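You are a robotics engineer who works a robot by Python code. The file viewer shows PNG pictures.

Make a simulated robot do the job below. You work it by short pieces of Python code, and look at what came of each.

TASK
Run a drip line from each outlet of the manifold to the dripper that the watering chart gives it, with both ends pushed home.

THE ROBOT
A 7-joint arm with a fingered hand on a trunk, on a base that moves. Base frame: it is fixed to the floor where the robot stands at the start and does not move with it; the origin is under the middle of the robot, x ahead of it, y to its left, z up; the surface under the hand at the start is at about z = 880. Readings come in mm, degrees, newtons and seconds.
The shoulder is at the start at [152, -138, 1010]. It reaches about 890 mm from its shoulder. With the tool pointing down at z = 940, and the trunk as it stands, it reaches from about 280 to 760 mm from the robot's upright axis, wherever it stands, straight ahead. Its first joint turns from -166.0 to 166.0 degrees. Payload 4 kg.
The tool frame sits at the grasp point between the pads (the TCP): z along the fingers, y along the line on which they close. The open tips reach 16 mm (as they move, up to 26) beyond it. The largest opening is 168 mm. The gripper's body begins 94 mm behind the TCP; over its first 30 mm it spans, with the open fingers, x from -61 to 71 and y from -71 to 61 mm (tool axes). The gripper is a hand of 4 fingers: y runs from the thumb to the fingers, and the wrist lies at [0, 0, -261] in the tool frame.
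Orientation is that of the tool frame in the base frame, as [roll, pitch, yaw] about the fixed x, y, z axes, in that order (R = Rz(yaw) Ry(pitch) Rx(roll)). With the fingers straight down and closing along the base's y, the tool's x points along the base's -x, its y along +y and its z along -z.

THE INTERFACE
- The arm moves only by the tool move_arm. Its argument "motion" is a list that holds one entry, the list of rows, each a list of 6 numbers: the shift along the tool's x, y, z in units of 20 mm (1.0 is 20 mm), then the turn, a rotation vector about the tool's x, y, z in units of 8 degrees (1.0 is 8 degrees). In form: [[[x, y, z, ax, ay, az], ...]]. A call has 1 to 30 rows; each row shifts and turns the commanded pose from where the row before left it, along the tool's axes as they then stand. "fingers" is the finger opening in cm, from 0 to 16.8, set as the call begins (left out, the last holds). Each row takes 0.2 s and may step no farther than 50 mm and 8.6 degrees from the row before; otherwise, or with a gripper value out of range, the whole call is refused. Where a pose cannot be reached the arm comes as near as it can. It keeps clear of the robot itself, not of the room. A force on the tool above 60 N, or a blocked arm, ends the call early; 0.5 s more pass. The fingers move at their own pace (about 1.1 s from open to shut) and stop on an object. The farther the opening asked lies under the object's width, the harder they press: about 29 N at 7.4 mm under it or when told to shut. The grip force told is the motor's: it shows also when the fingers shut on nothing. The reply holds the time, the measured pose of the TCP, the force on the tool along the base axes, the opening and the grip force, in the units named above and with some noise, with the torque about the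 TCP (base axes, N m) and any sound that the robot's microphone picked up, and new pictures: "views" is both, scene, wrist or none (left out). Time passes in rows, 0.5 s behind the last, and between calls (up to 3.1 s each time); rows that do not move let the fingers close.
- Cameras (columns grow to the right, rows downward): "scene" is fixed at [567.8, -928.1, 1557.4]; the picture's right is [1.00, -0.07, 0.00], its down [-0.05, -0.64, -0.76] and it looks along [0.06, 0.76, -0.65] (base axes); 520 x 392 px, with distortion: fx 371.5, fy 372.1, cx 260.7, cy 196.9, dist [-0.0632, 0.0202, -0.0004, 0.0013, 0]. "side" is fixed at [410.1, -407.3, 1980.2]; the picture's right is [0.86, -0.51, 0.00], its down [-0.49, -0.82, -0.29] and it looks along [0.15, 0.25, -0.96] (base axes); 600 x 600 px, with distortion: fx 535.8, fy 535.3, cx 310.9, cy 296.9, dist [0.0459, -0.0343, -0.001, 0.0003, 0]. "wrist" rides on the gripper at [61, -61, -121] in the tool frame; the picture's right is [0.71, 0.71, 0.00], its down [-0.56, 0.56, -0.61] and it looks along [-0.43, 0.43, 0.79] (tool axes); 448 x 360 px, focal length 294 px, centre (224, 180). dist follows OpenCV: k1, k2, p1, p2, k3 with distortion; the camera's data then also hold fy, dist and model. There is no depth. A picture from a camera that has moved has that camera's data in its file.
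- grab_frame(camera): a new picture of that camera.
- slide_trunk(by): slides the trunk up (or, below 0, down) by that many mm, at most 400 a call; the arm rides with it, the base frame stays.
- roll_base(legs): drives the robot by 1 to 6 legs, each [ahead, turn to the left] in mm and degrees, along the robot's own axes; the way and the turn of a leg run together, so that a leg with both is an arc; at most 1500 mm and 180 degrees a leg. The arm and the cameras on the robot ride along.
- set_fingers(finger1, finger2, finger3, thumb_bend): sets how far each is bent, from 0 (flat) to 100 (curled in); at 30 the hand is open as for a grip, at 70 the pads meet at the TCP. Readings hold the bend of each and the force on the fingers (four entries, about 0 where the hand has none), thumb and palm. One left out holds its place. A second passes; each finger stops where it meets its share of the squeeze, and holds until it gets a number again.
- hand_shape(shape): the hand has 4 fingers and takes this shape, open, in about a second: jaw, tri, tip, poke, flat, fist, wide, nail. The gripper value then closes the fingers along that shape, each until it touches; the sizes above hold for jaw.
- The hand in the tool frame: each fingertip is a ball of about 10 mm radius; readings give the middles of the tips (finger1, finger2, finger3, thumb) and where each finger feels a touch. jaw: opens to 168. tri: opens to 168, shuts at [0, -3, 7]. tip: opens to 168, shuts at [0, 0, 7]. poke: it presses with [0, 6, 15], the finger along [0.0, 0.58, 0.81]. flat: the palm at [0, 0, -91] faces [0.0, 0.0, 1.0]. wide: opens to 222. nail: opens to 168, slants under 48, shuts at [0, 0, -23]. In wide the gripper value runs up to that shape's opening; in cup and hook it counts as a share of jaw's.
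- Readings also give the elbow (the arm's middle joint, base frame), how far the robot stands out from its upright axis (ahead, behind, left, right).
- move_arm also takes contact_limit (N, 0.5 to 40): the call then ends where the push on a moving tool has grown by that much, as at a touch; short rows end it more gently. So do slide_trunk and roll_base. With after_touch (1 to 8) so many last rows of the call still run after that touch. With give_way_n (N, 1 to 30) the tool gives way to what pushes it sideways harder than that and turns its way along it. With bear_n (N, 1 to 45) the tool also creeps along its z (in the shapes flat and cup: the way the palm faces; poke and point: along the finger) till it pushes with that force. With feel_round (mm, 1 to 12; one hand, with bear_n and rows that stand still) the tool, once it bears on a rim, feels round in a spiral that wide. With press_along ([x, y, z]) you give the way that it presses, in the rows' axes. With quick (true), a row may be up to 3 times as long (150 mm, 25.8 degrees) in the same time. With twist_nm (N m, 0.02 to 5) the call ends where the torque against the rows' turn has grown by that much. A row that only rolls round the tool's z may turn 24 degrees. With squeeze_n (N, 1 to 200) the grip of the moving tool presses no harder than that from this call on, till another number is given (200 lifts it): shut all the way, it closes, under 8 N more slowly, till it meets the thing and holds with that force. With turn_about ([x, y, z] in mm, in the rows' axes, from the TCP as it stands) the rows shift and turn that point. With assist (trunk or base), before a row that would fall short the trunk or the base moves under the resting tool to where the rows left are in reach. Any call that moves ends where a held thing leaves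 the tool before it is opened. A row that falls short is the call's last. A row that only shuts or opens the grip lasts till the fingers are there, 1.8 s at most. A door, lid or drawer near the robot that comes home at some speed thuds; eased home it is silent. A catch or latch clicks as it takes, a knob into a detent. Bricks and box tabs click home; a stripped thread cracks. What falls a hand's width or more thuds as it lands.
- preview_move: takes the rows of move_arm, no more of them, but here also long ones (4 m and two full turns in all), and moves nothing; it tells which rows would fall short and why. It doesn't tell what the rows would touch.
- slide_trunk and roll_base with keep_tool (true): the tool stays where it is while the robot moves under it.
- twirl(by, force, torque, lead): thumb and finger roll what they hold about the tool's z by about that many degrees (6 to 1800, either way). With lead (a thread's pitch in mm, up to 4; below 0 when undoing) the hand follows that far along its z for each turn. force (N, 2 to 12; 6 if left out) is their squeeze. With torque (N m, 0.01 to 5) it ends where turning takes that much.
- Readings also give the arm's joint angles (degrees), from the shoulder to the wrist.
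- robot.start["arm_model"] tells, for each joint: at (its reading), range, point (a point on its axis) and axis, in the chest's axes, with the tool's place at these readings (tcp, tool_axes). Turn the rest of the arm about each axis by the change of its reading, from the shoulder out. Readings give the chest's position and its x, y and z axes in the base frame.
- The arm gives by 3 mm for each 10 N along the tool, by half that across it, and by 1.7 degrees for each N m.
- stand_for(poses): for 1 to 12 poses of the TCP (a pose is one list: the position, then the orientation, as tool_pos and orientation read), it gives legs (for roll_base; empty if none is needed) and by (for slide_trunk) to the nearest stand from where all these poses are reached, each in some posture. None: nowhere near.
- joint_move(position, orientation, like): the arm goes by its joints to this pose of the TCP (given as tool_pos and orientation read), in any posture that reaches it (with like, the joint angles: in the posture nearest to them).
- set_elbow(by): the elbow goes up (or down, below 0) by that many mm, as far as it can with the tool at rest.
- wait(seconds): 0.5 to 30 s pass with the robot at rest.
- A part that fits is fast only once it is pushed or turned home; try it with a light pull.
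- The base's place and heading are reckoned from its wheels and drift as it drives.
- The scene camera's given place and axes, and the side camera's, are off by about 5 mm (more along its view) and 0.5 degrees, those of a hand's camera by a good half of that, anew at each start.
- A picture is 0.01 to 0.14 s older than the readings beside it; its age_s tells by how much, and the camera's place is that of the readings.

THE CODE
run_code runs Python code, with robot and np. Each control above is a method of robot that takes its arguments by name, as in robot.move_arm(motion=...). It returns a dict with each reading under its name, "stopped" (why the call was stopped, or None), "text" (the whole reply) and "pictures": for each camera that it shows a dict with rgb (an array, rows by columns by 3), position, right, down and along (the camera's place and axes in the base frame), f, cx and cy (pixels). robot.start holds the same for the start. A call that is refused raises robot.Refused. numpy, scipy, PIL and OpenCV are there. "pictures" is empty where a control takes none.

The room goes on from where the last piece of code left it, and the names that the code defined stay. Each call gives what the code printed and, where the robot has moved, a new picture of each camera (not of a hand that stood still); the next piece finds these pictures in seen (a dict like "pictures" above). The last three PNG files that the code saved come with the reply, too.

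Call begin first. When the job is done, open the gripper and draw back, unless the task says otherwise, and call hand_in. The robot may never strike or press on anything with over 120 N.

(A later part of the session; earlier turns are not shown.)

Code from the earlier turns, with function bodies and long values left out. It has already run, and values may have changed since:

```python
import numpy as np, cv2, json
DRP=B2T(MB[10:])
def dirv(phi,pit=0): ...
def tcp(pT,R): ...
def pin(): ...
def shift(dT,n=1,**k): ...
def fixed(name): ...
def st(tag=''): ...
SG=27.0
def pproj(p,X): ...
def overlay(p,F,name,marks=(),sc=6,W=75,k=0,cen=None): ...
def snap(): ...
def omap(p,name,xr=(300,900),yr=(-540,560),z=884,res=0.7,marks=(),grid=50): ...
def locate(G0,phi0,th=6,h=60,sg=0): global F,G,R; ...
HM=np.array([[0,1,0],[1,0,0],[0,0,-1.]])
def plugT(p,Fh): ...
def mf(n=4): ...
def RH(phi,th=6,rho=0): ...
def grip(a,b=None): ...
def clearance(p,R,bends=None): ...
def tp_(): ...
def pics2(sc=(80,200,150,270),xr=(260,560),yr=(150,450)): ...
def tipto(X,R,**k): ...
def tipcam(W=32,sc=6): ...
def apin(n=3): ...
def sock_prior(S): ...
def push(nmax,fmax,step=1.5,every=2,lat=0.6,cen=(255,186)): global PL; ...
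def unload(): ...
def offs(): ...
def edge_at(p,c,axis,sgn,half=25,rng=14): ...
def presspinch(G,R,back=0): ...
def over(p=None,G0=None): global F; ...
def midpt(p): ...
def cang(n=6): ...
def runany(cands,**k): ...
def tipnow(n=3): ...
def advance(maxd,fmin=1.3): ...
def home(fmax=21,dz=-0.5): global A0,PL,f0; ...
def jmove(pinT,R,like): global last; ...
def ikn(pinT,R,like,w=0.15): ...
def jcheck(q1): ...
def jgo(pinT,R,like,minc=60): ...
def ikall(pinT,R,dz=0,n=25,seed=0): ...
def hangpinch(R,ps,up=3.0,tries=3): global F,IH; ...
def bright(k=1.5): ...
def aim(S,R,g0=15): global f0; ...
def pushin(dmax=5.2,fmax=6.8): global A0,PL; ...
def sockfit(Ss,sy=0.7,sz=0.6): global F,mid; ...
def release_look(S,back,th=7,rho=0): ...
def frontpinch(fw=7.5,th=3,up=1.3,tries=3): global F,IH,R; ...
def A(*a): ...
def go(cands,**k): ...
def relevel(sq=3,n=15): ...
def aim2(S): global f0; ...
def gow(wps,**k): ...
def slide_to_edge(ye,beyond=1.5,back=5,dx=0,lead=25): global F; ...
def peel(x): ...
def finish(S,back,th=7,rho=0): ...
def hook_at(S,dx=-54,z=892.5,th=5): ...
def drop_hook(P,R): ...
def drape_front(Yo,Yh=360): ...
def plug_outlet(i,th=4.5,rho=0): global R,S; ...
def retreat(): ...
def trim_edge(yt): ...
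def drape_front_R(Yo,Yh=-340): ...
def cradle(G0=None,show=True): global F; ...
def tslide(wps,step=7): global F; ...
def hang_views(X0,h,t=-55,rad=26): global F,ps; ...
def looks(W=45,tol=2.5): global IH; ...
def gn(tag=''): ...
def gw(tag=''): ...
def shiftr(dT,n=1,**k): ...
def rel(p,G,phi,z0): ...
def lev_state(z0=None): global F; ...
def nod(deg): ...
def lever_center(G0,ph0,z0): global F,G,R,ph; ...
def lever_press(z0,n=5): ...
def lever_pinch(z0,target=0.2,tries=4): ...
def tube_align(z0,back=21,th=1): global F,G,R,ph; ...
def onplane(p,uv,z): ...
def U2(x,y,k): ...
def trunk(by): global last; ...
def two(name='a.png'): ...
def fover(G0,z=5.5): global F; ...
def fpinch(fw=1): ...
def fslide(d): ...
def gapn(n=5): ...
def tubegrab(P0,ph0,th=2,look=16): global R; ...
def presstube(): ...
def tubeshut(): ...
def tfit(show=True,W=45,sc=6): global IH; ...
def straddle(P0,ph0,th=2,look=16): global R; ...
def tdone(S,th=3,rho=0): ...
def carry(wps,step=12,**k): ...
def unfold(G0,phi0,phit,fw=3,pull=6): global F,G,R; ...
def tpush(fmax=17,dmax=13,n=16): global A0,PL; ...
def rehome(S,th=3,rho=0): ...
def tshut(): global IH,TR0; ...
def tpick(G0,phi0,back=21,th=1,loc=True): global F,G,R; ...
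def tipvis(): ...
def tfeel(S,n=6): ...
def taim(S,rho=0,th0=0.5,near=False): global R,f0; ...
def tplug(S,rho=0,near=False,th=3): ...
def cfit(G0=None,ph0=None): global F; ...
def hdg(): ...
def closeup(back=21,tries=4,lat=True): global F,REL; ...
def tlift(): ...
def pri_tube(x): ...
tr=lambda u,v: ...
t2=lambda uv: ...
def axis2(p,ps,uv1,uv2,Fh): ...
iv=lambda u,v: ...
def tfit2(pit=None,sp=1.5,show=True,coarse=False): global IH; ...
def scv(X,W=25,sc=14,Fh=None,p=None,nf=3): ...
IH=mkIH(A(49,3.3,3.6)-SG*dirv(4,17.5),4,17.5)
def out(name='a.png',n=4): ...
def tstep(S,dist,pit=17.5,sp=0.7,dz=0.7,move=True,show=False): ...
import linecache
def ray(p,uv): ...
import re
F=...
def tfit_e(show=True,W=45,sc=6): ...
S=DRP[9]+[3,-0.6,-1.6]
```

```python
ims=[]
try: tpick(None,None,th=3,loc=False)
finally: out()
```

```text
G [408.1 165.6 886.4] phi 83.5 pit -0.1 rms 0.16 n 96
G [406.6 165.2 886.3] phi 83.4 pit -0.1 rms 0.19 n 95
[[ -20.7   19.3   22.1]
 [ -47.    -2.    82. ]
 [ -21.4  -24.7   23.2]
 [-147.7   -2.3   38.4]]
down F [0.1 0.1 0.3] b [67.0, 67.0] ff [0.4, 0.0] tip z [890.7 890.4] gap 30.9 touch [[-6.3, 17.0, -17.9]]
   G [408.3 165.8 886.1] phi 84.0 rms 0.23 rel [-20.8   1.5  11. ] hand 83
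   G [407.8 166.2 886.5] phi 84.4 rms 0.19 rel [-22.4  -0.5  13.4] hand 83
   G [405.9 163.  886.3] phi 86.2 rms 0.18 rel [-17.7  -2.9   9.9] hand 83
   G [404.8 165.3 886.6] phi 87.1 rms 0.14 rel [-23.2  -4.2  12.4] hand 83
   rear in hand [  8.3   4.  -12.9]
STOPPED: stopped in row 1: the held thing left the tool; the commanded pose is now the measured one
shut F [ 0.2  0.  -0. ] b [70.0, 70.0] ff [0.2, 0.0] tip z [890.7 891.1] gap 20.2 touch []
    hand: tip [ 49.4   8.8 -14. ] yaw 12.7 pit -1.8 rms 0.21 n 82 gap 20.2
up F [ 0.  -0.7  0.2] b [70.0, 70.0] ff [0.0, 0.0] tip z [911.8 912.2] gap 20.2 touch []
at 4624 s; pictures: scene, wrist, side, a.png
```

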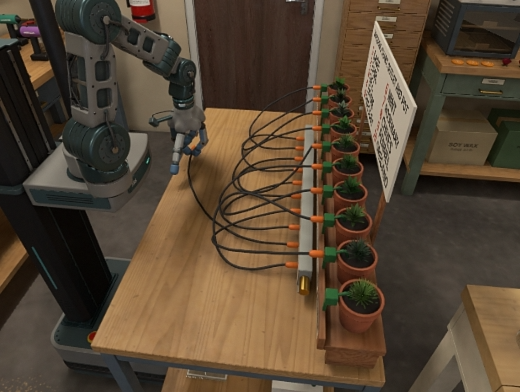

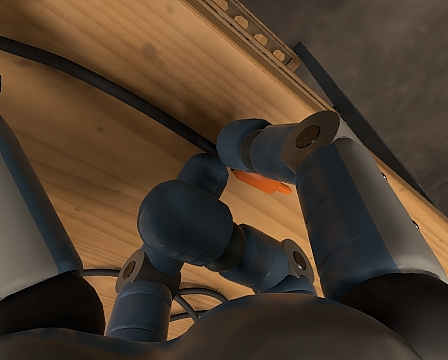

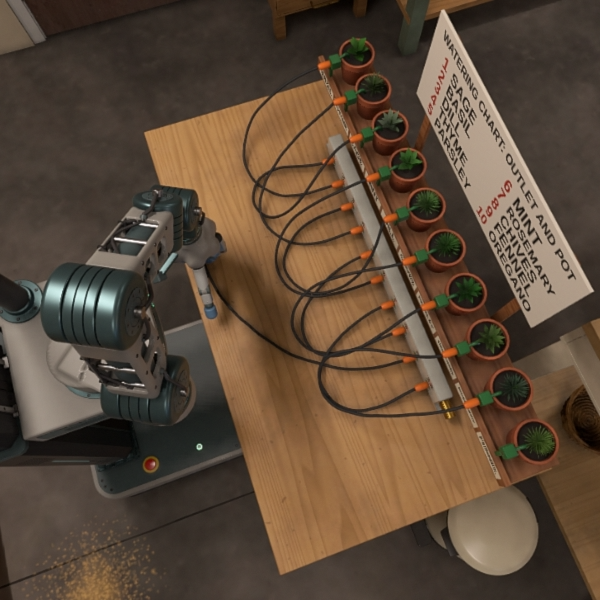

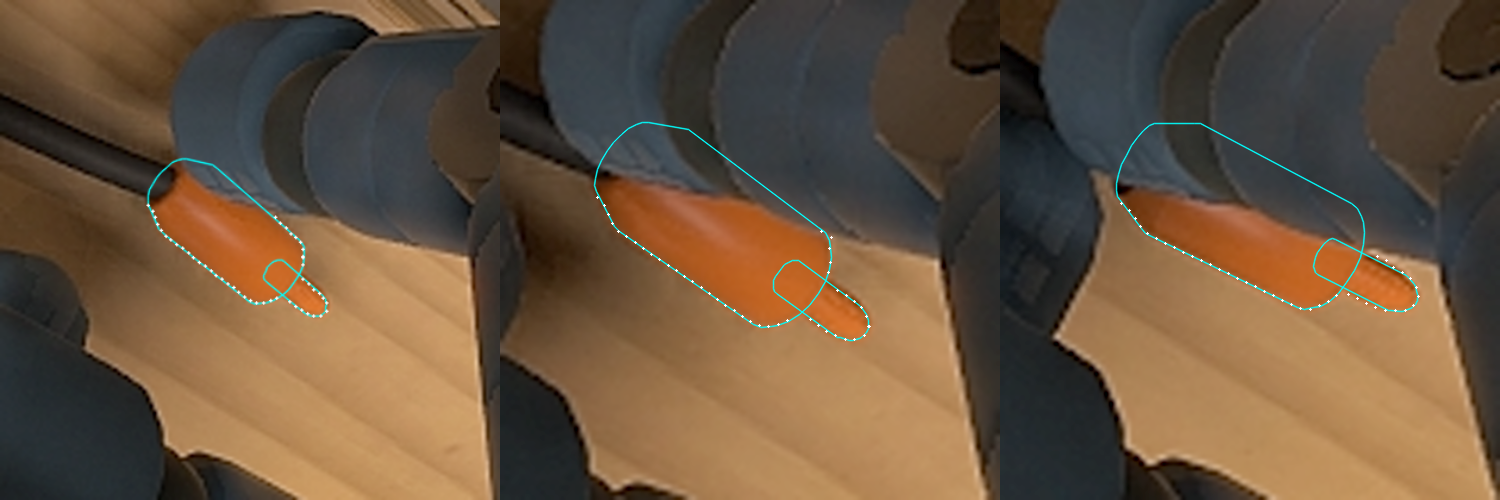

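```python
ims=[]
def closeup2(back=20.8,tries=6,tol=0.6):
    global REL
    for i in range(tries):
        p,m=cfit();tp,Rr=p['tool'];REL=np.r_[HM@Rr.T@(F['G']-tp),HM@Rr.T@F['d']];ph=F['phi']
        ez=11.7-m[2]
        if (abs(m[0]+back)<tol and abs(ez)<1.3) or i==tries-1: break
        shiftr(dirv(ph)*0.6*(-back-m[0])-dirv(ph+90)*np.clip(0.4*m[1],-1,1)+[0,0,np.clip(0.6*ez,-1,1)],n=3)
    ims.append(overlay(p,F,None,sc=5,W=50));return m
try:
    P_=pin();gow([(A(P_[0]+4,P_[1],P_[2]-12),RH(93,2))],step=4,astep=2,minc=-20);shiftr([0,0,-11],n=10,contact_limit=1.8);gw('down')
    p=snap();tip,d=plugT(p,IH);F=dict(G=tip-SG*d,phi=np.degrees(np.arctan2(d[1],d[0])),pit=0);print(F)
    grip(69);grip(67);gw('open');p,m=cfit();ims.append(overlay(p,F,None,sc=5,W=50))
finally: out()
```

```text
down F [-0.7  0.4  0.7] b [70.0, 70.0] ff [0.7, 0.0] tip z [891.2 891.6] gap 20.2 touch [[-4.5, 9.9, -16.1]]
{'G': array([407.4, 166.1, 885.4]), 'phi': np.float64(105.7741260082038), 'pit': 0}
open F [ 0.  -0.1  2.5] b [67.0, 70.0] ff [0.6, 0.0] tip z [891.8 891. ] gap 24.3 touch [[-5.4, 15.9, -16.6]]
   G [408.1 164.  886.6] phi 117.0 rms 0.34 rel [-21.3   8.   11. ] hand 93
at 4632 s; pictures: scene, wrist, side, a.png
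```

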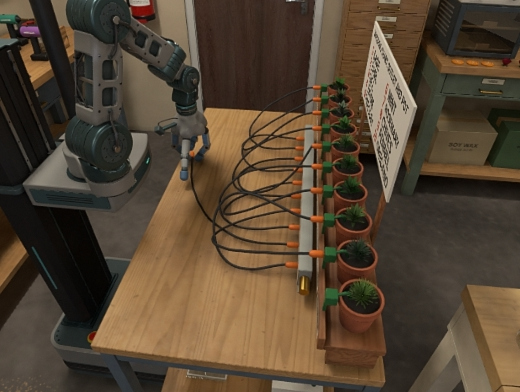

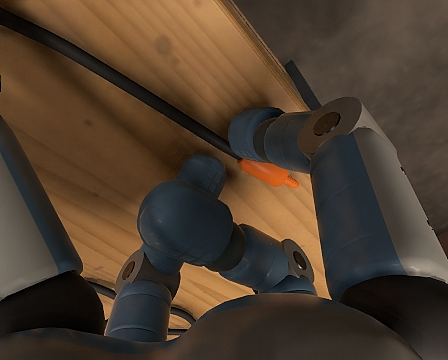

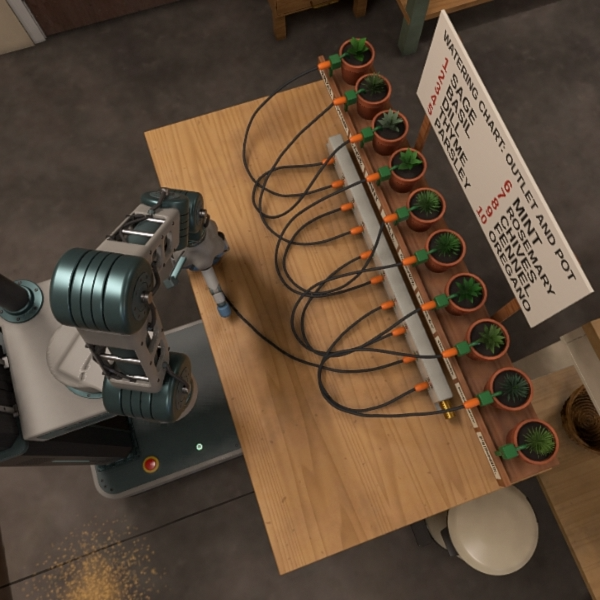

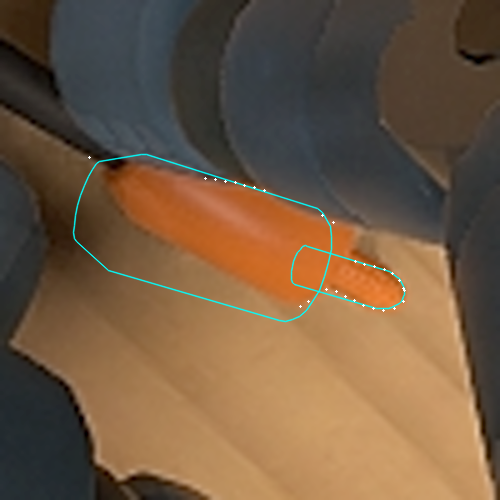

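```python
ims=[]
try:
    shift([0,0,1.5],n=2);grip(65);gw('o');shift([0,0,16],n=4);grip(62);gw('up')
    locate(A(404,166),105,th=2,h=45);st()
finally: out()
```

```text
STOPPED: stopped in row 2: the held thing left the tool; the commanded pose is now the measured one
o F [-0.2  0.3 -0. ] b [65.0, 65.0] ff [0.0, 0.0] tip z [891.1 890.4] gap 40.6 touch []
up F [-0.  -0.1  0.2] b [62.0, 62.0] ff [0.1, 0.0] tip z [906.6 907.4] gap 51.9 touch []
G [405.3 164.9 884.6] phi 103.5 pit -0.8 rms 0.33 n 117
G [407.1 164.6 885.3] phi 102.6 pit -1.1 rms 0.25 n 117
 pin [404.6 164.9 908.3] F [-0.5  0.1  0.1] bend [64.0, 100.0, 64.0, 0.0] ff [0.1, 0.1, 0.0, 0.1, 0.0, 0.0] j [41, -107, 8, 129, -2, 42, -37] chest 1105.6
at 4640 s; pictures: scene, wrist, side, a.png
```

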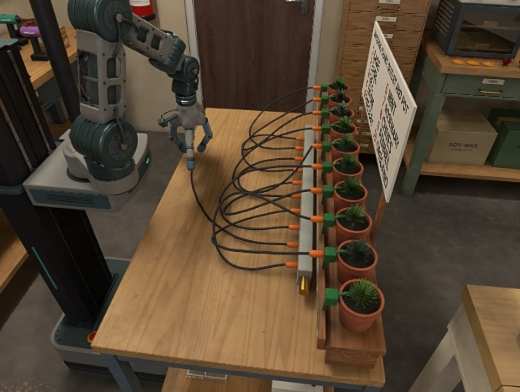

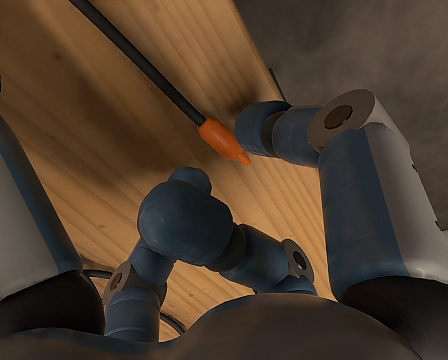

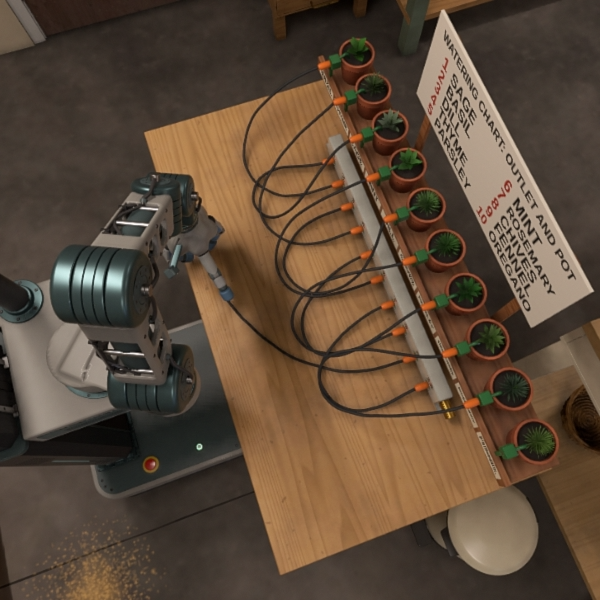

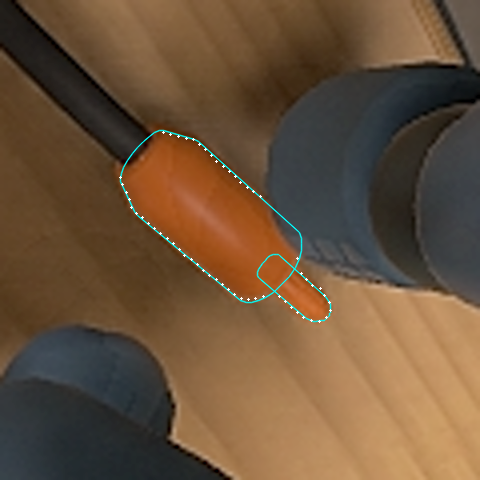

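```python
ims=[];closeup_old=closeup
try:
    closeup=lambda back=21,**k: closeup2(20.7)
    tpick(None,None,th=2,loc=False)
finally: closeup=closeup_old;out()
```

```text
G [404.7 164.  886.3] phi 102.0 pit 0.0 rms 0.12 n 95
G [406.6 165.3 886.5] phi 102.2 pit 0.3 rms 0.12 n 95
[[ -22.2   19.8   24.2]
 [ -47.2   -1.8   83.8]
 [ -21.7  -23.6   23.6]
 [-148.3   -2.3   40.9]]
down F [-0.2 -0.2  0.9] b [67.0, 67.0] ff [0.0, 0.4] tip z [890.4 889.5] gap 31.7 touch []
   G [405.5 163.7 885.9] phi 102.2 rms 0.16 rel [-20.   -1.4  10.3] hand 102
   G [405.8 163.4 886.2] phi 102.5 rms 0.15 rel [-21.4   1.2  12.9] hand 102
   G [404.5 164.6 885.9] phi 102.1 rms 0.16 rel [-21.3  -0.8  11.7] hand 102
   rear in hand [  6.7   0.7 -12.4]
shut F [ 0.1  0.4 -0.1] b [70.0, 70.0] ff [0.4, 0.0] tip z [894.1 893.3] gap 17.2 touch [[5.7, 4.4, -9.9]]
    hand: tip [ 48.    4.6 -14.9] yaw 7.0 pit -3.9 rms 0.23 n 77 gap 17.2
up F [ 0.2 -0.7 -0.5] b [70.0, 70.0] ff [0.4, 0.1] tip z [913.8 913. ] gap 17.2 touch [[5.5, 3.9, -9.3]]
at 4654 s; pictures: scene, wrist, side, a.png
```

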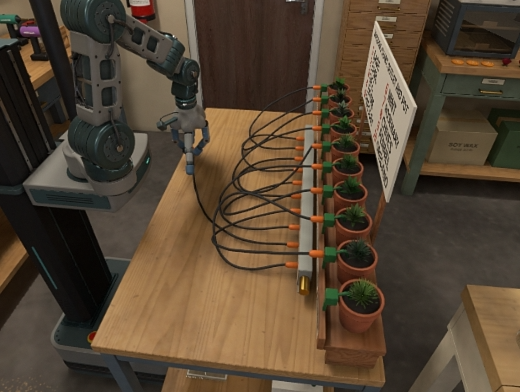

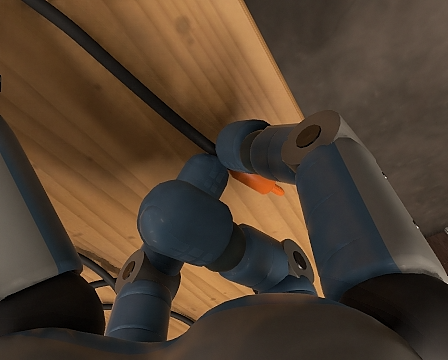

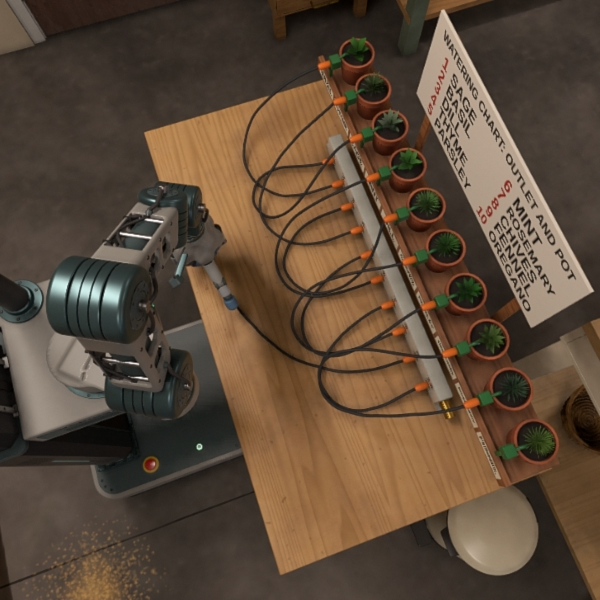

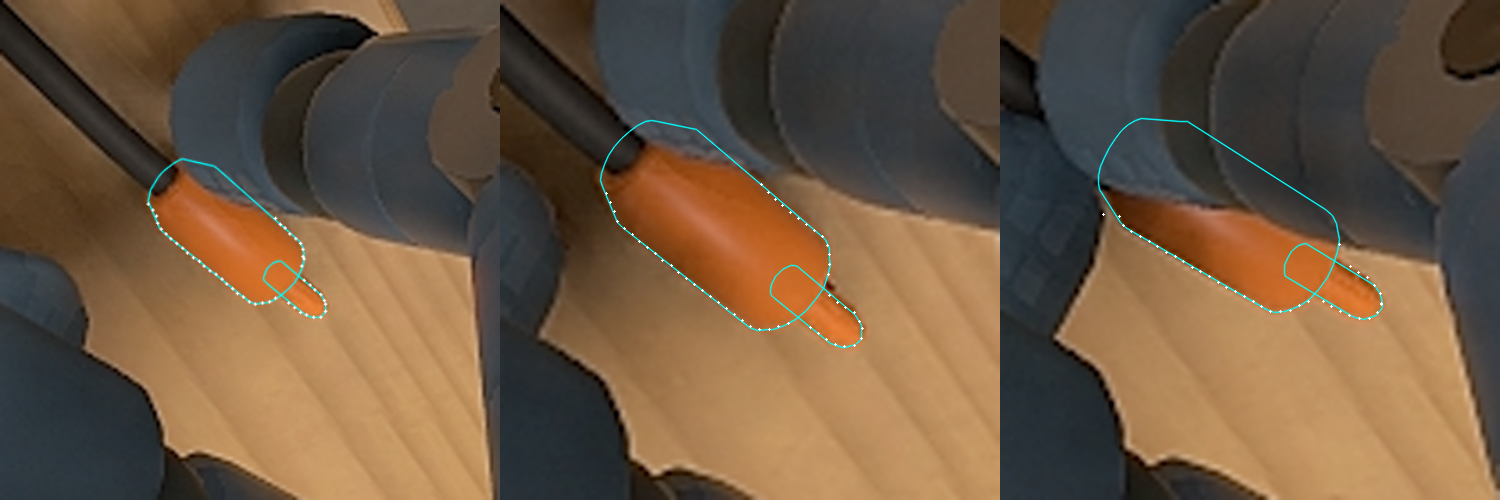

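```python
ims=[]
try:
    carry([(A(430,120,970),RH(92,2)),(A(470,40,1040),RH(65,2)),(A(525,-70,1080),RH(35,2)),(A(550,-190,1085),RH(8,2))])
    tfit2(None)
finally: out();pics2() if 0 else None;omap(fixed('side'),'b.png',(340,860),(-480,320),res=0.6)
```

```text
[429. 119. 968.] F [ 0.1 -0.6 -0.2] b 70.0 70.0 17.2 [46, -102, -3, 128, -2, 54, -34]
   [ 470.   40. 1041.] F [ 0.2 -0.7  0.2] b 70.0 70.0 17.2 [54, -93, -11, 121, -2, 69, -24]
   [ 526.  -69. 1080.] F [0.2 1.1 0.1] b 70.0 70.0 17.2 [61, -75, -9, 110, -2, 77, -19]
   [ 550. -190. 1086.] F [-1.1 -0.  -0.2] b 70.0 70.0 17.2 [70, -64, 0, 100, -2, 79, -13]
    hand: tip [ 48.    5.1 -11.2] rear [  7.3  -0.4 -12.1] yaw 7.6 pit 1.3 rms 0.30 n 66 gap 17.2
at 4664 s; pictures: scene, wrist, side, a.png, b.png
```

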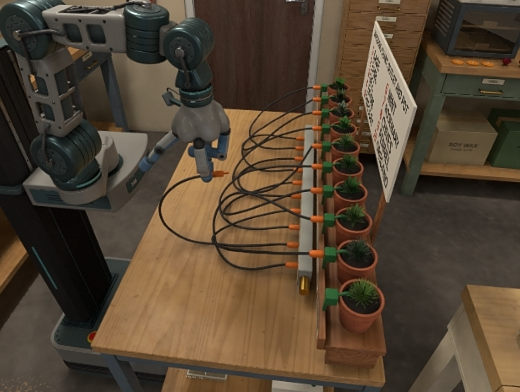

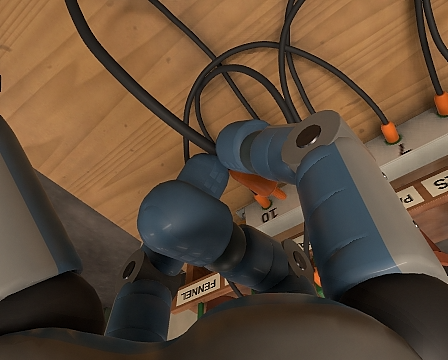

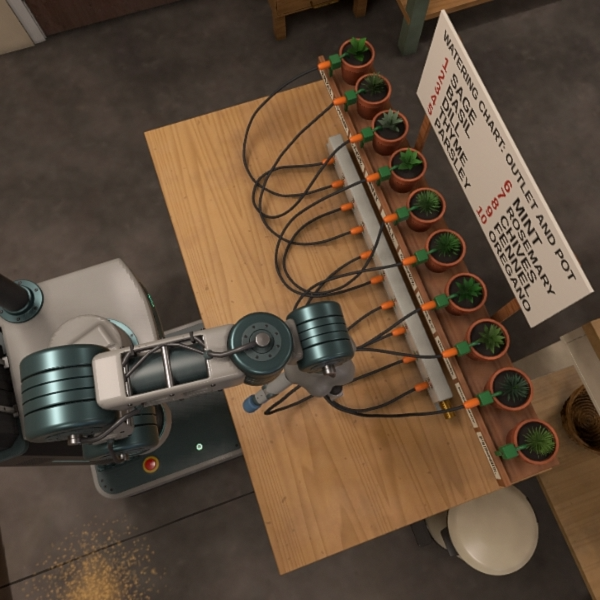

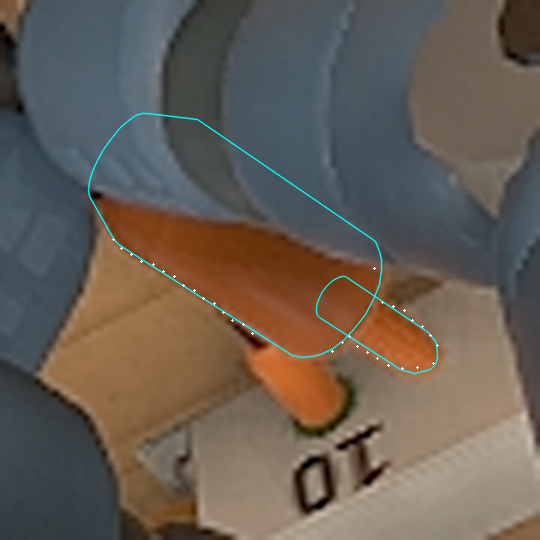

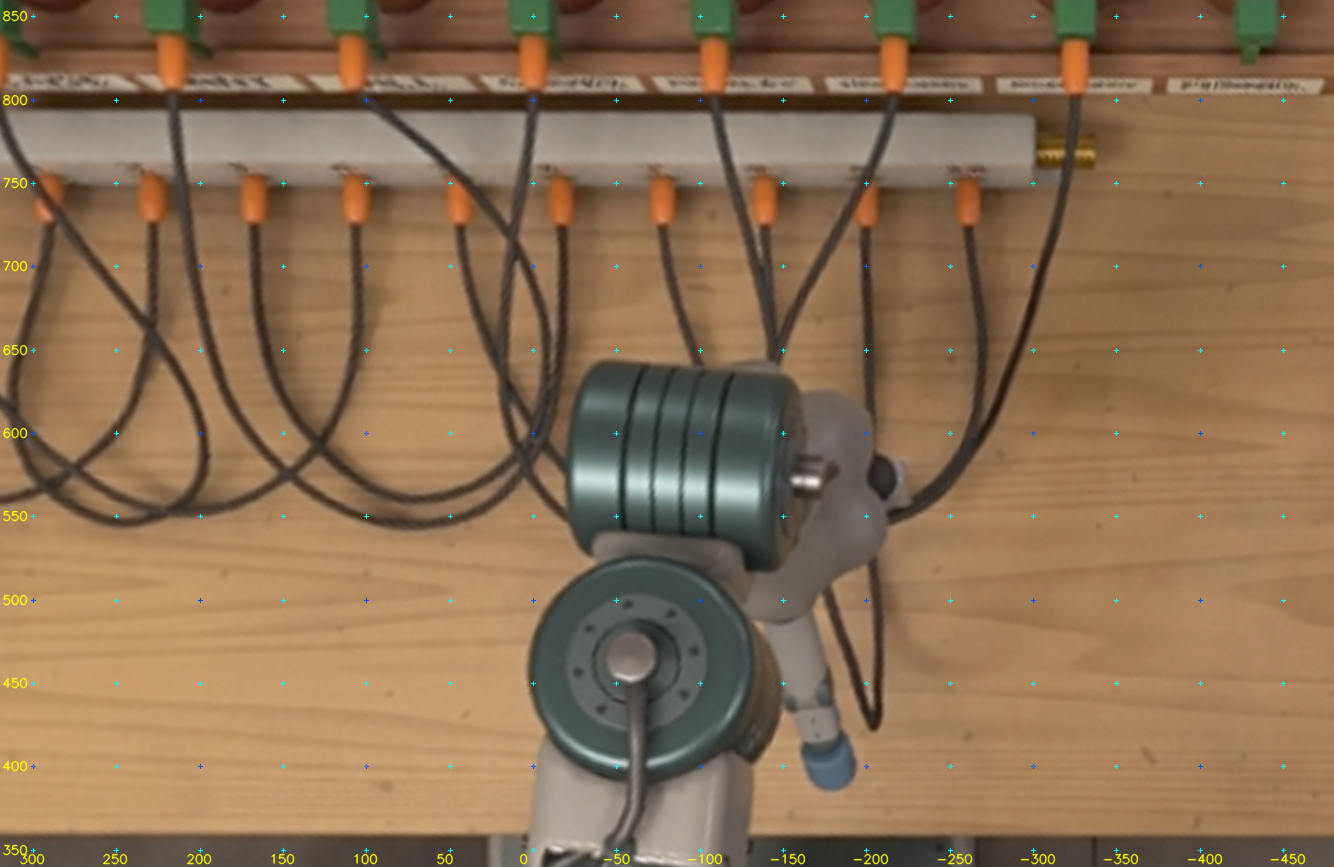

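```python
ims=[];S=DRP[9]+[3,-0.6,-1.6]
try:
    carry([(A(560,-320,1065),RH(-8,4,-5)),(A(610,-410,1045),RH(-10,7,-12)),(A(700,-418,1030),RH(-7,9,-20))])
    p,_=tfit2(None);print(plugT(p,IH));scv(pin()+[30,0,-5],W=30,sc=11,Fh=IH,p=p);st()
finally: out();omap(fixed('side'),'b.png',(340,860),(-480,320),res=0.6)
```

```text
[ 560. -319. 1066.] F [-0.3  0.6 -0.8] b 70.0 71.0 17.2 [72, -53, 8, 95, 13, 72, -24]
   [ 611. -411. 1044.] F [-0.3 -0.3  0.5] b 70.0 71.0 17.2 [68, -43, 21, 83, 22, 64, -37]
   [ 697. -419. 1031.] F [0.3 0.1 0.1] b 70.0 71.0 17.2 [57, -38, 34, 69, 36, 59, -46]
    hand: tip [48.4  4.9 -9.3] rear [  7.8  -0.1 -12.1] yaw 7.0 pit 4.0 rms 0.33 n 83 gap 17.2
(array([ 748.3, -418.7, 1033.9]), array([1. , 0.1, 0.2]))
 pin [ 697.3 -419.6 1031. ] F [ 0.1  0.2 -0.1] bend [70.0, 100.0, 71.0, 0.0] ff [0.6, 0.0, 0.1, 0.0, 0.0, 0.0] j [57, -38, 34, 69, 36, 59, -46] chest 1105.4
at 4672 s; pictures: scene, wrist, side, a.png, b.png
```

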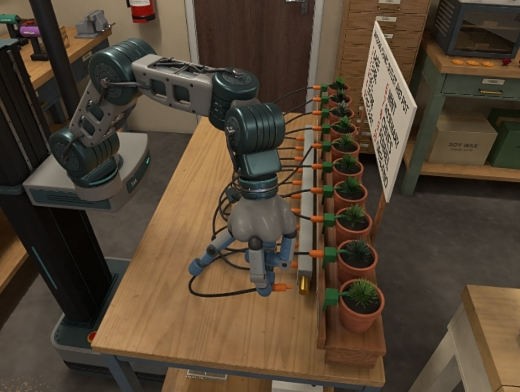

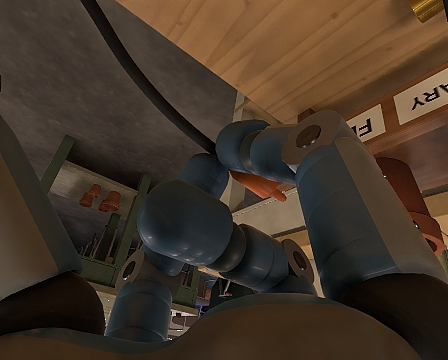

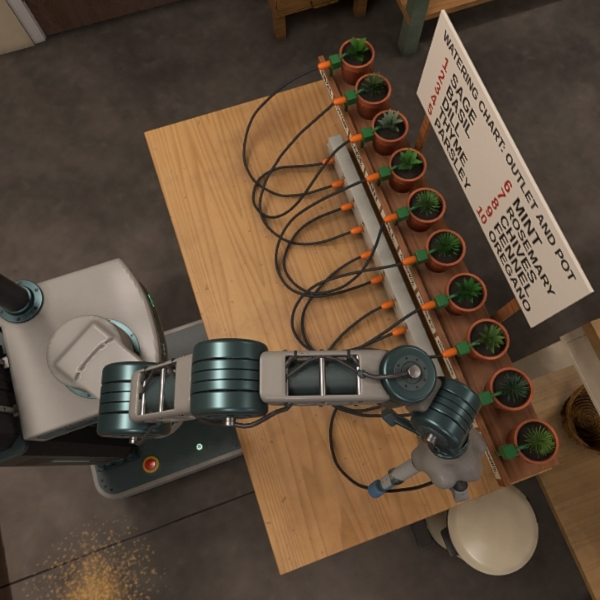

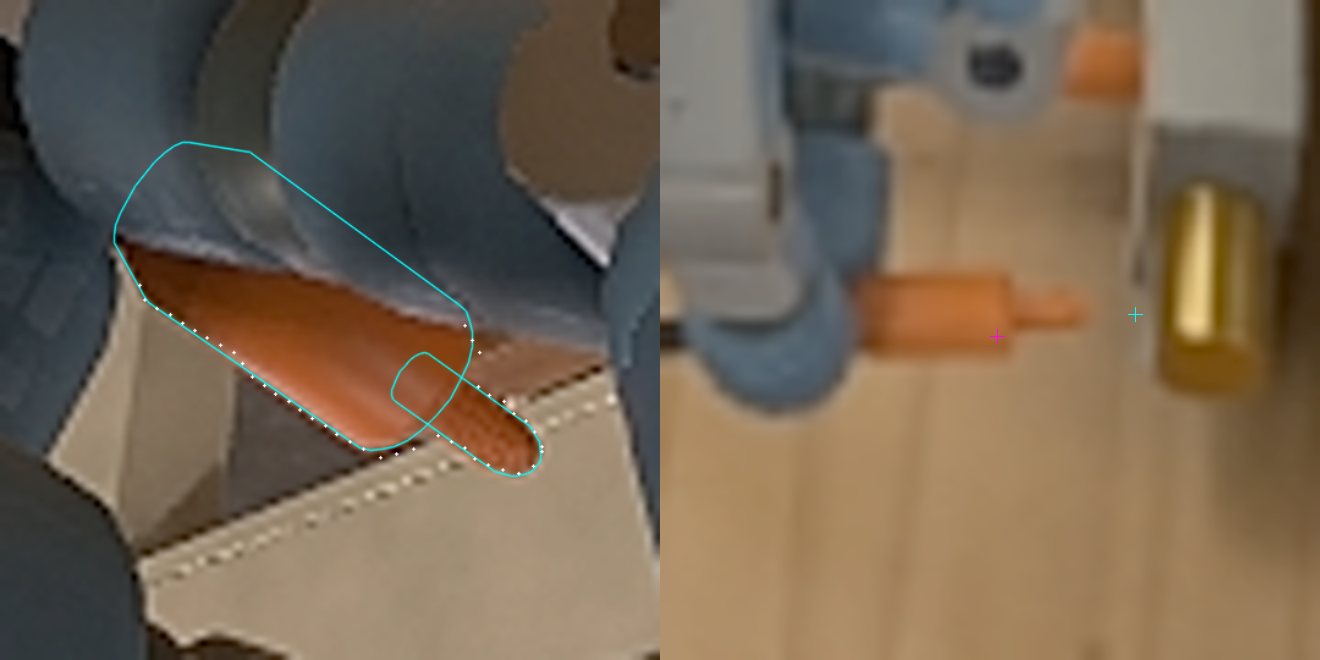

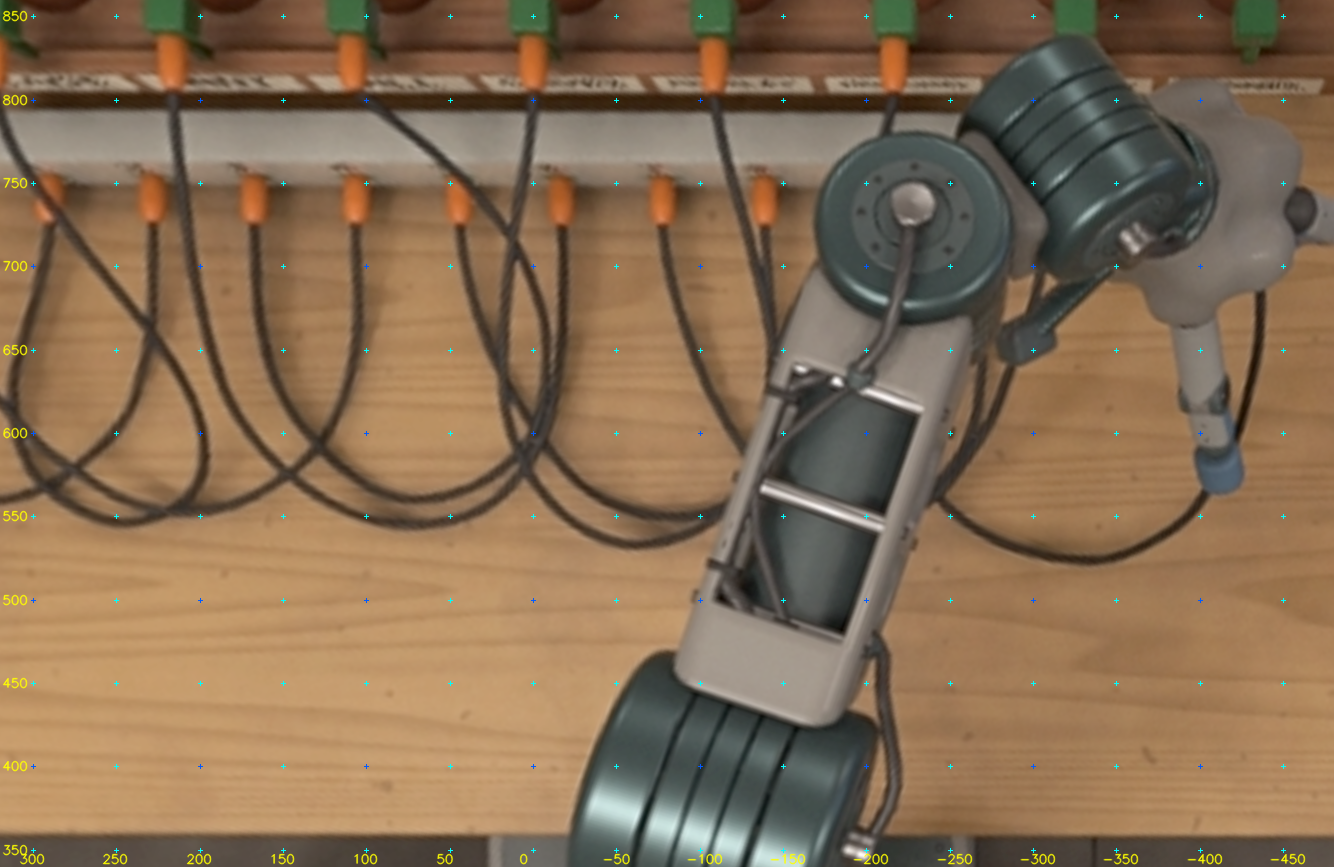

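```python
ims=[]
try:
    for hd in (-4,-7,-10):
        R=RH(hd,7.5,-26);d_=R@HM.T@IH['d'];print(hd,np.degrees([np.arctan2(d_[1],d_[0]),np.arcsin(d_[2])]))
    best=min(np.arange(-14,3,0.5),key=lambda hd:abs((RH(hd,7.5,-26)@HM.T@IH['d'])[1]));R=RH(best,7.5,-26);print(best,ikall(tipto(S+[16,0,3],R)[0],R,n=5))
    gow([tipto(S+[-28,0,2],R),tipto(S+[-12,0,0],R)],step=5,astep=2,contact_limit=3,minc=2);st()
    p,Sm=tstep(S,9,pit=None,dz=0.3,show=True);p,Sm=tstep(S,9,pit=None,move=False,show=True);scv(S,W=20,sc=16,Fh=IH,p=p,nf=5)
finally: out('a.png',3)
```

```text
-4 [7.4 7.2]
-7 [4.4 7.2]
-10 [1.4 7.2]
-11.5 []
 pin [ 740.3 -416.5 1016.2] F [ 0.5 -0.2  0.2] bend [70.0, 100.0, 71.0, 0.0] ff [0.6, 0.0, 0.0, 0.0, 0.0, 0.1] j [40, -24, 45, 54, 53, 58, -57] chest 1105.4  
    hand: tip [ 48.7   5.6 -10.2] rear [  8.2  -0.2 -12.1] yaw 8.1 pit 2.6 rms 0.28 n 83 gap 17.2
   tip-Sm [-11.2  -0.8  -3.1] Sm-S [0.  0.1 0. ] score 21
    hand: tip [48.2  6.2 -9.1] rear [  7.8  -0.3 -12.1] yaw 9.1 pit 4.3 rms 0.29 n 84 gap 17.2
   tip-Sm [-10.7   3.4   3.2] Sm-S [ 0.  -1.3  0. ] score 33
at 4677 s; pictures: scene, wrist, side, a.png
```

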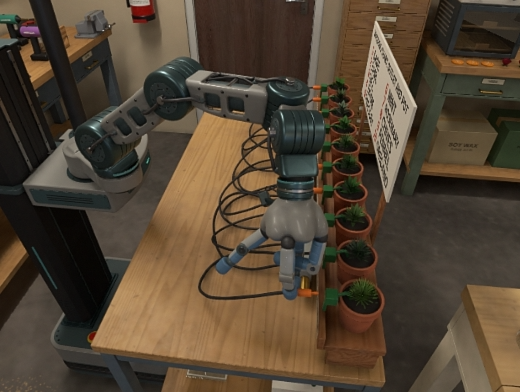

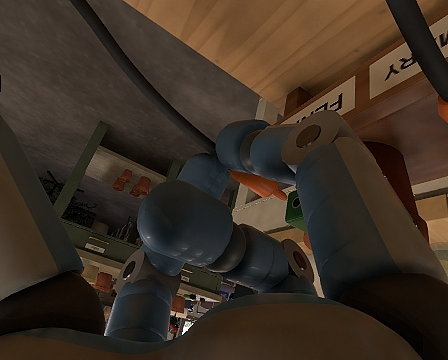

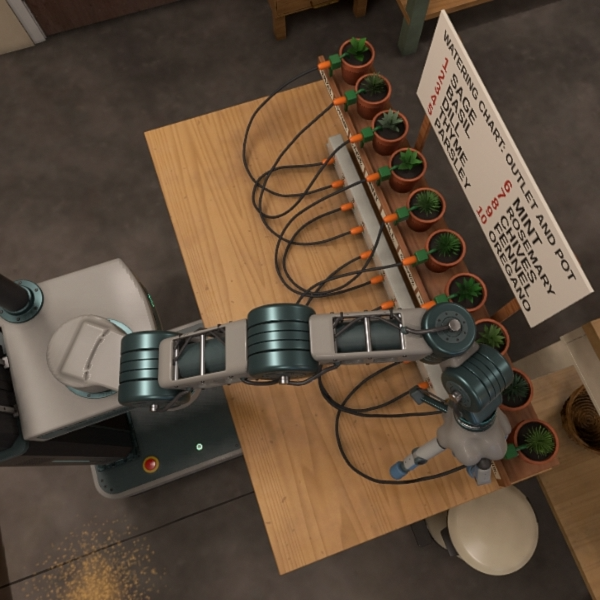

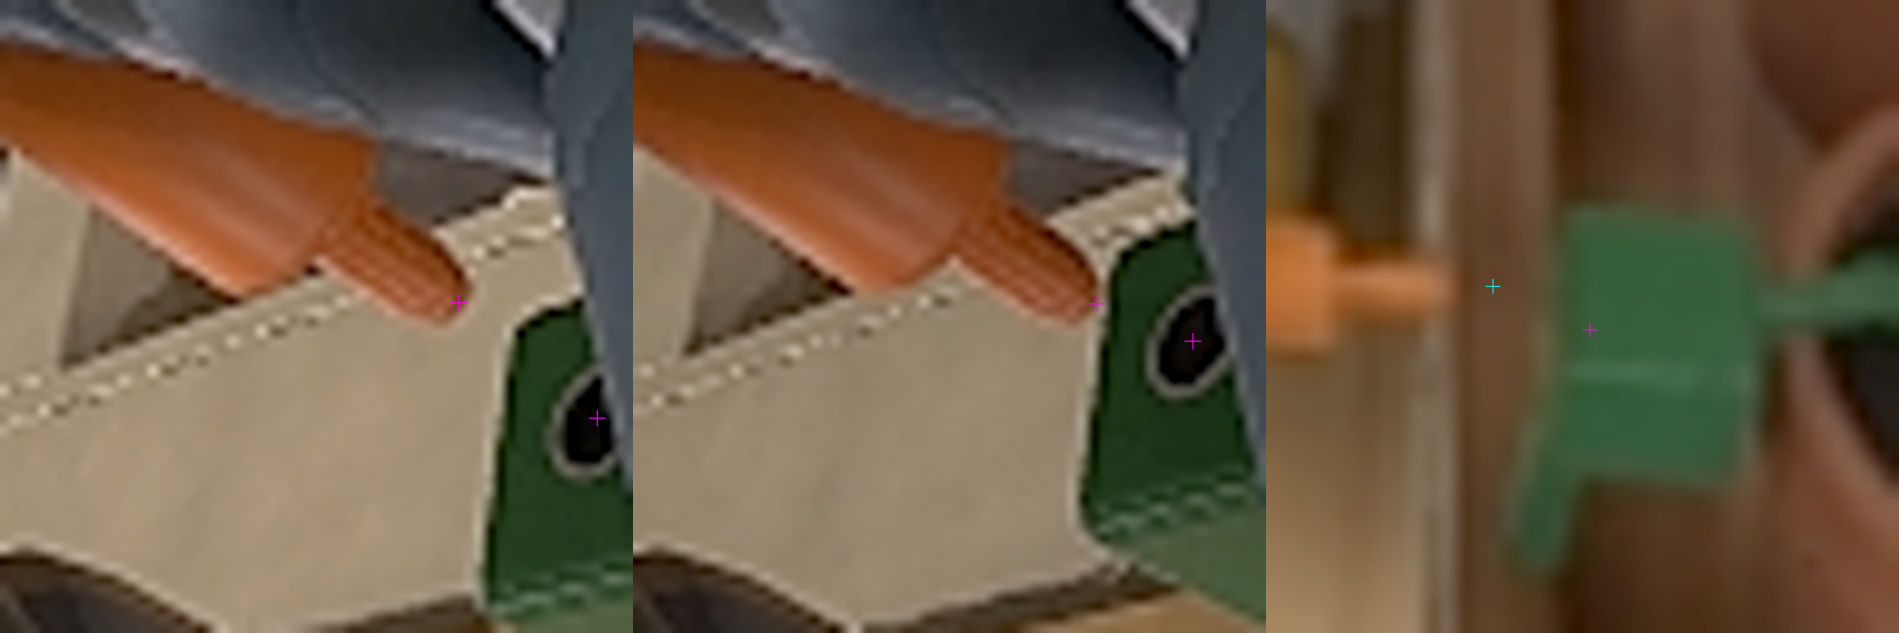

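```python
ims=[]
p=snap();tip,d=plugT(p,IH);ps,(x0,y0)=scv(tip-d*22,W=22,sc=16,nf=8);out()
print(x0,y0,tip-S,d)
for hd,th,rho in [(-11.5,7.5,-26),(-9,7.5,-26),(-11.5,9,-26),(-11.5,10.5,-24),(-9,9,-26)]:
    R_=RH(hd,th,rho);print(hd,th,rho,ikall(S+[-32,3,2],R_,n=8)[:1])
```

```text
286 271 [-10.8   1.9   3.3] [1.  0.  0.1]
-11.5 7.5 -26 []
-9 7.5 -26 []
-11.5 9 -26 [(26, [21, 0, 54, 38, 58, 62, -69])]
-11.5 10.5 -24 [(40, [19, 5, 48, 49, 44, 60, -58])]
-9 9 -26 [(36, [19, 5, 49, 47, 48, 59, -62])]
at 4677 s; pictures: scene, wrist, side, a.png
```

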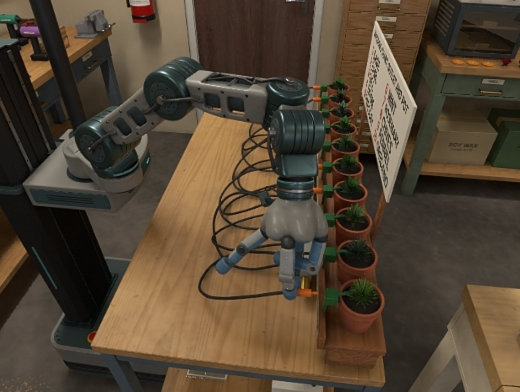

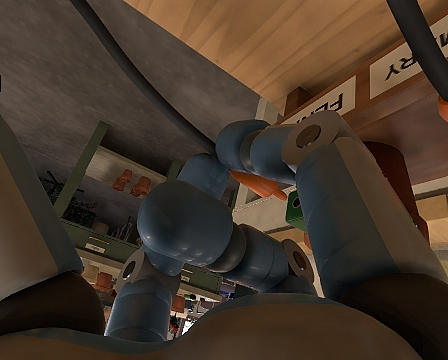

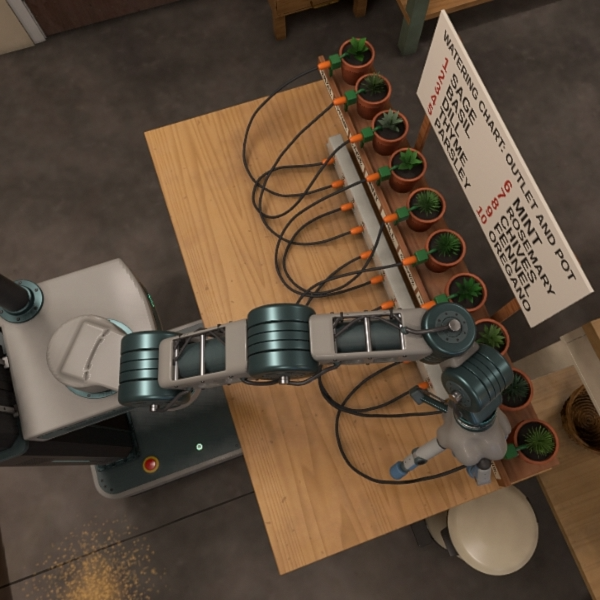

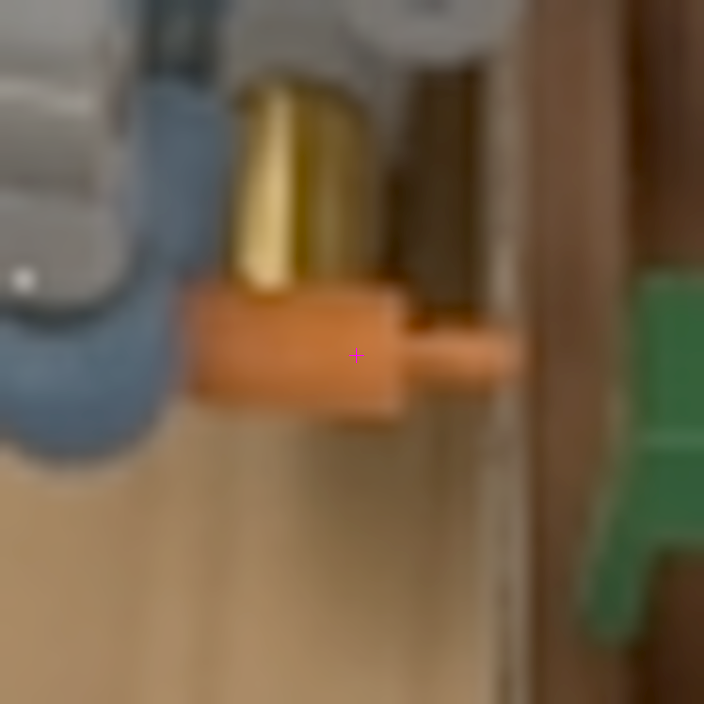

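```python
sc=16;iv=lambda u,v:np.array([x0+(u+.5)/sc-.5,y0+(v+.5)/sc-.5])
for a_,b_ in [((230,349),(510,357)),((230,351),(510,356))]:
    dd,yw,pt,ang=axis2(p,ps,iv(*a_),iv(*b_),IH);print(np.degrees([np.arctan2(dd[1],dd[0]),np.arcsin(dd[2])]),yw,pt,ang)
print(np.degrees(np.arctan2(*(pproj(ps,S+[30,0,0])-pproj(ps,S))[::-1])),IH['phi'],IH['pit'],hdg())
```

```text
[0.5 5.4] 8.07132967129384 2.3429589061152405 89.79837966934335
[1.  5.7] 8.347943873932564 2.879325279571756 89.80140425876998
5.4966007851978285 9.089620050291675 4.314355088480223 -7.771841044869504
at 4677 s; pictures: none, as the robot has not moved
```

```python
ims=[]
try:
    tfit2(2.6,0.7,show=False)
    R=RH(-11,10,-25);gow([tipto(S+[-10,-1,0],R)],step=3,astep=1,minc=2);st()
    for dist in (7,4): p,Sm=tstep(S,dist,pit=2.6,dz=0.3)
    p,Sm=tstep(S,4,pit=2.6,move=False,show=True);scv(S,W=20,sc=16,Fh=IH,p=p,nf=6);f0=mf(3);st()
finally: out('a.png',3)
```

```text
Traceback (most recent call last):
  File "code376", line 8, in tfit2
    Fh=fit_plug(q,IH['G'],IH['phi'],IH['pit'],pri_tube,coarse=coarse,recentre=False)
  File "code75", line 10, in fit_plug
    Q=[contour_pts(p,x[:3],d,mg) if kind=='m' else edge_pts(p,x[:3],d) for p in ps]
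                                                   ~~~~~~~~^^^^^^^^^^^
  File "code74", line 5, in edge_pts
    img=p['rgb'].astype(np.float32);Hs=[hull(pproj(p,plug_pts(G,d,pr))) for pr in (barb,body)]
                                                     ~~~~~~~~^^^^^^^^
  File "code24", line 7, in plug_pts
    ring=np.cos(ang)[:,None]*a+np.sin(ang)[:,None]*b
         ~~~~~~~~~~~^^^^^^^^
IndexError: invalid index to scalar variable.
at 4678 s; pictures: scene, wrist, side
```

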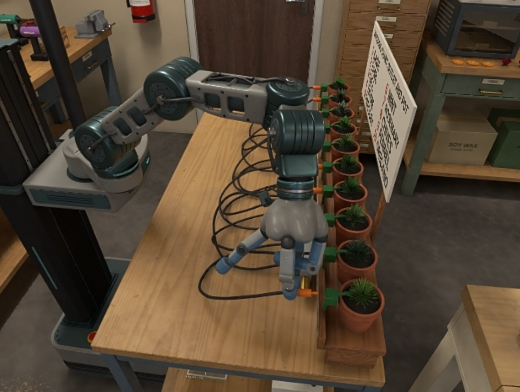

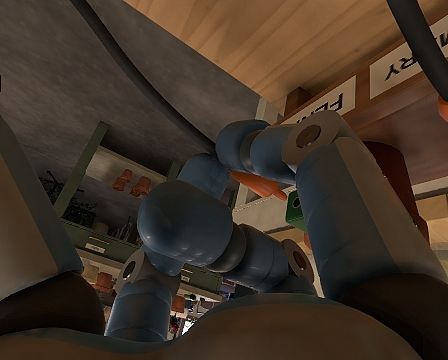

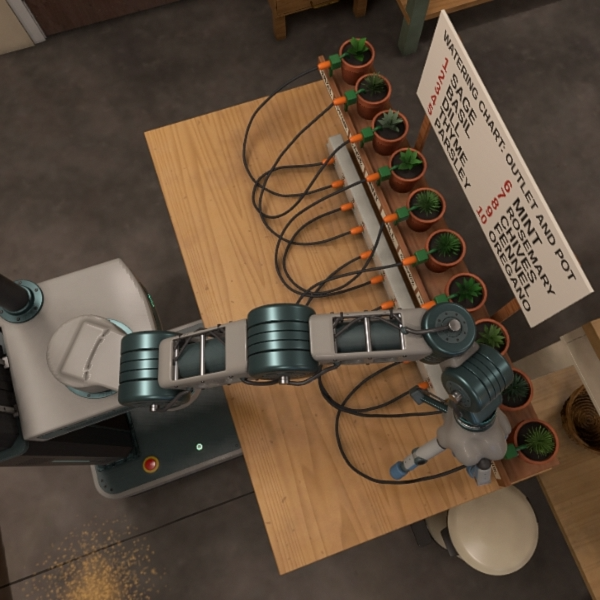

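```python
L=[l for l in linecache.getlines('code24') if re.match(r'ang\s*=',l) or ';ang=' in l];print(L)
exec(re.search(r'ang\s*=[^;\n]*',L[0]).group(0));print(ang.shape)
ims=[]
try:
    tfit2(2.6,0.7,show=False)
    R=RH(-11,10,-25);gow([tipto(S+[-10,-1,0],R)],step=3,astep=1,minc=2);st()
    for dist in (7,4): p,Sm=tstep(S,dist,pit=2.6,dz=0.3)
    p,Sm=tstep(S,4,pit=2.6,move=False,show=True);scv(S,W=20,sc=16,Fh=IH,p=p,nf=6);f0=mf(3);st()
finally: out('a.png',3)
```

```text
['ang=np.linspace(0,2*np.pi,24,endpoint=False)\n']
(24,)
    hand: tip [ 48.7   5.8 -10. ] rear [  8.2  -0.2 -12. ] yaw 8.4 pit 2.8 rms 0.29 n 83 gap 17.2
 pin [ 742.4 -416.2 1015.8] F [-0.5  0.7 -0.5] bend [70.0, 100.0, 71.0, 0.0] ff [0.5, 0.0, 0.1, 0.0, 0.0, 0.0] j [45, -29, 43, 58, 47, 56, -51] chest 1105.4  
    hand: tip [ 48.7   5.8 -10.2] rear [  8.2   0.1 -12.1] yaw 8.1 pit 2.7 rms 0.31 n 84 gap 17.2
   tip-Sm [-8.6 -0.6 -1.6] Sm-S [ 0.  -0.2  1.3] score 33
    hand: tip [ 48.7   5.6 -10.3] rear [  8.1   0.  -12.2] yaw 7.9 pit 2.6 rms 0.29 n 83 gap 17.2
   tip-Sm [-7.8 -0.4  1.3] Sm-S [ 0.  -0.5  0.2] score 31
    hand: tip [ 48.7   5.8 -10.1] rear [  8.1   0.  -12.1] yaw 8.1 pit 2.8 rms 0.31 n 84 gap 17.2
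   tip-Sm [-4.5  1.2  0.1] Sm-S [ 0.  -2.1  0.8] score 40
 pin [ 748.  -416.5 1016.8] F [-0.  -0.  -0.1] bend [70.0, 100.0, 71.0, 0.0] ff [0.6, 0.0, 0.0, 0.1, 0.0, 0.0] j [43, -27, 44, 56, 48, 57, -53] chest 1105.4
at 4683 s; pictures: scene, wrist, side, a.png
```

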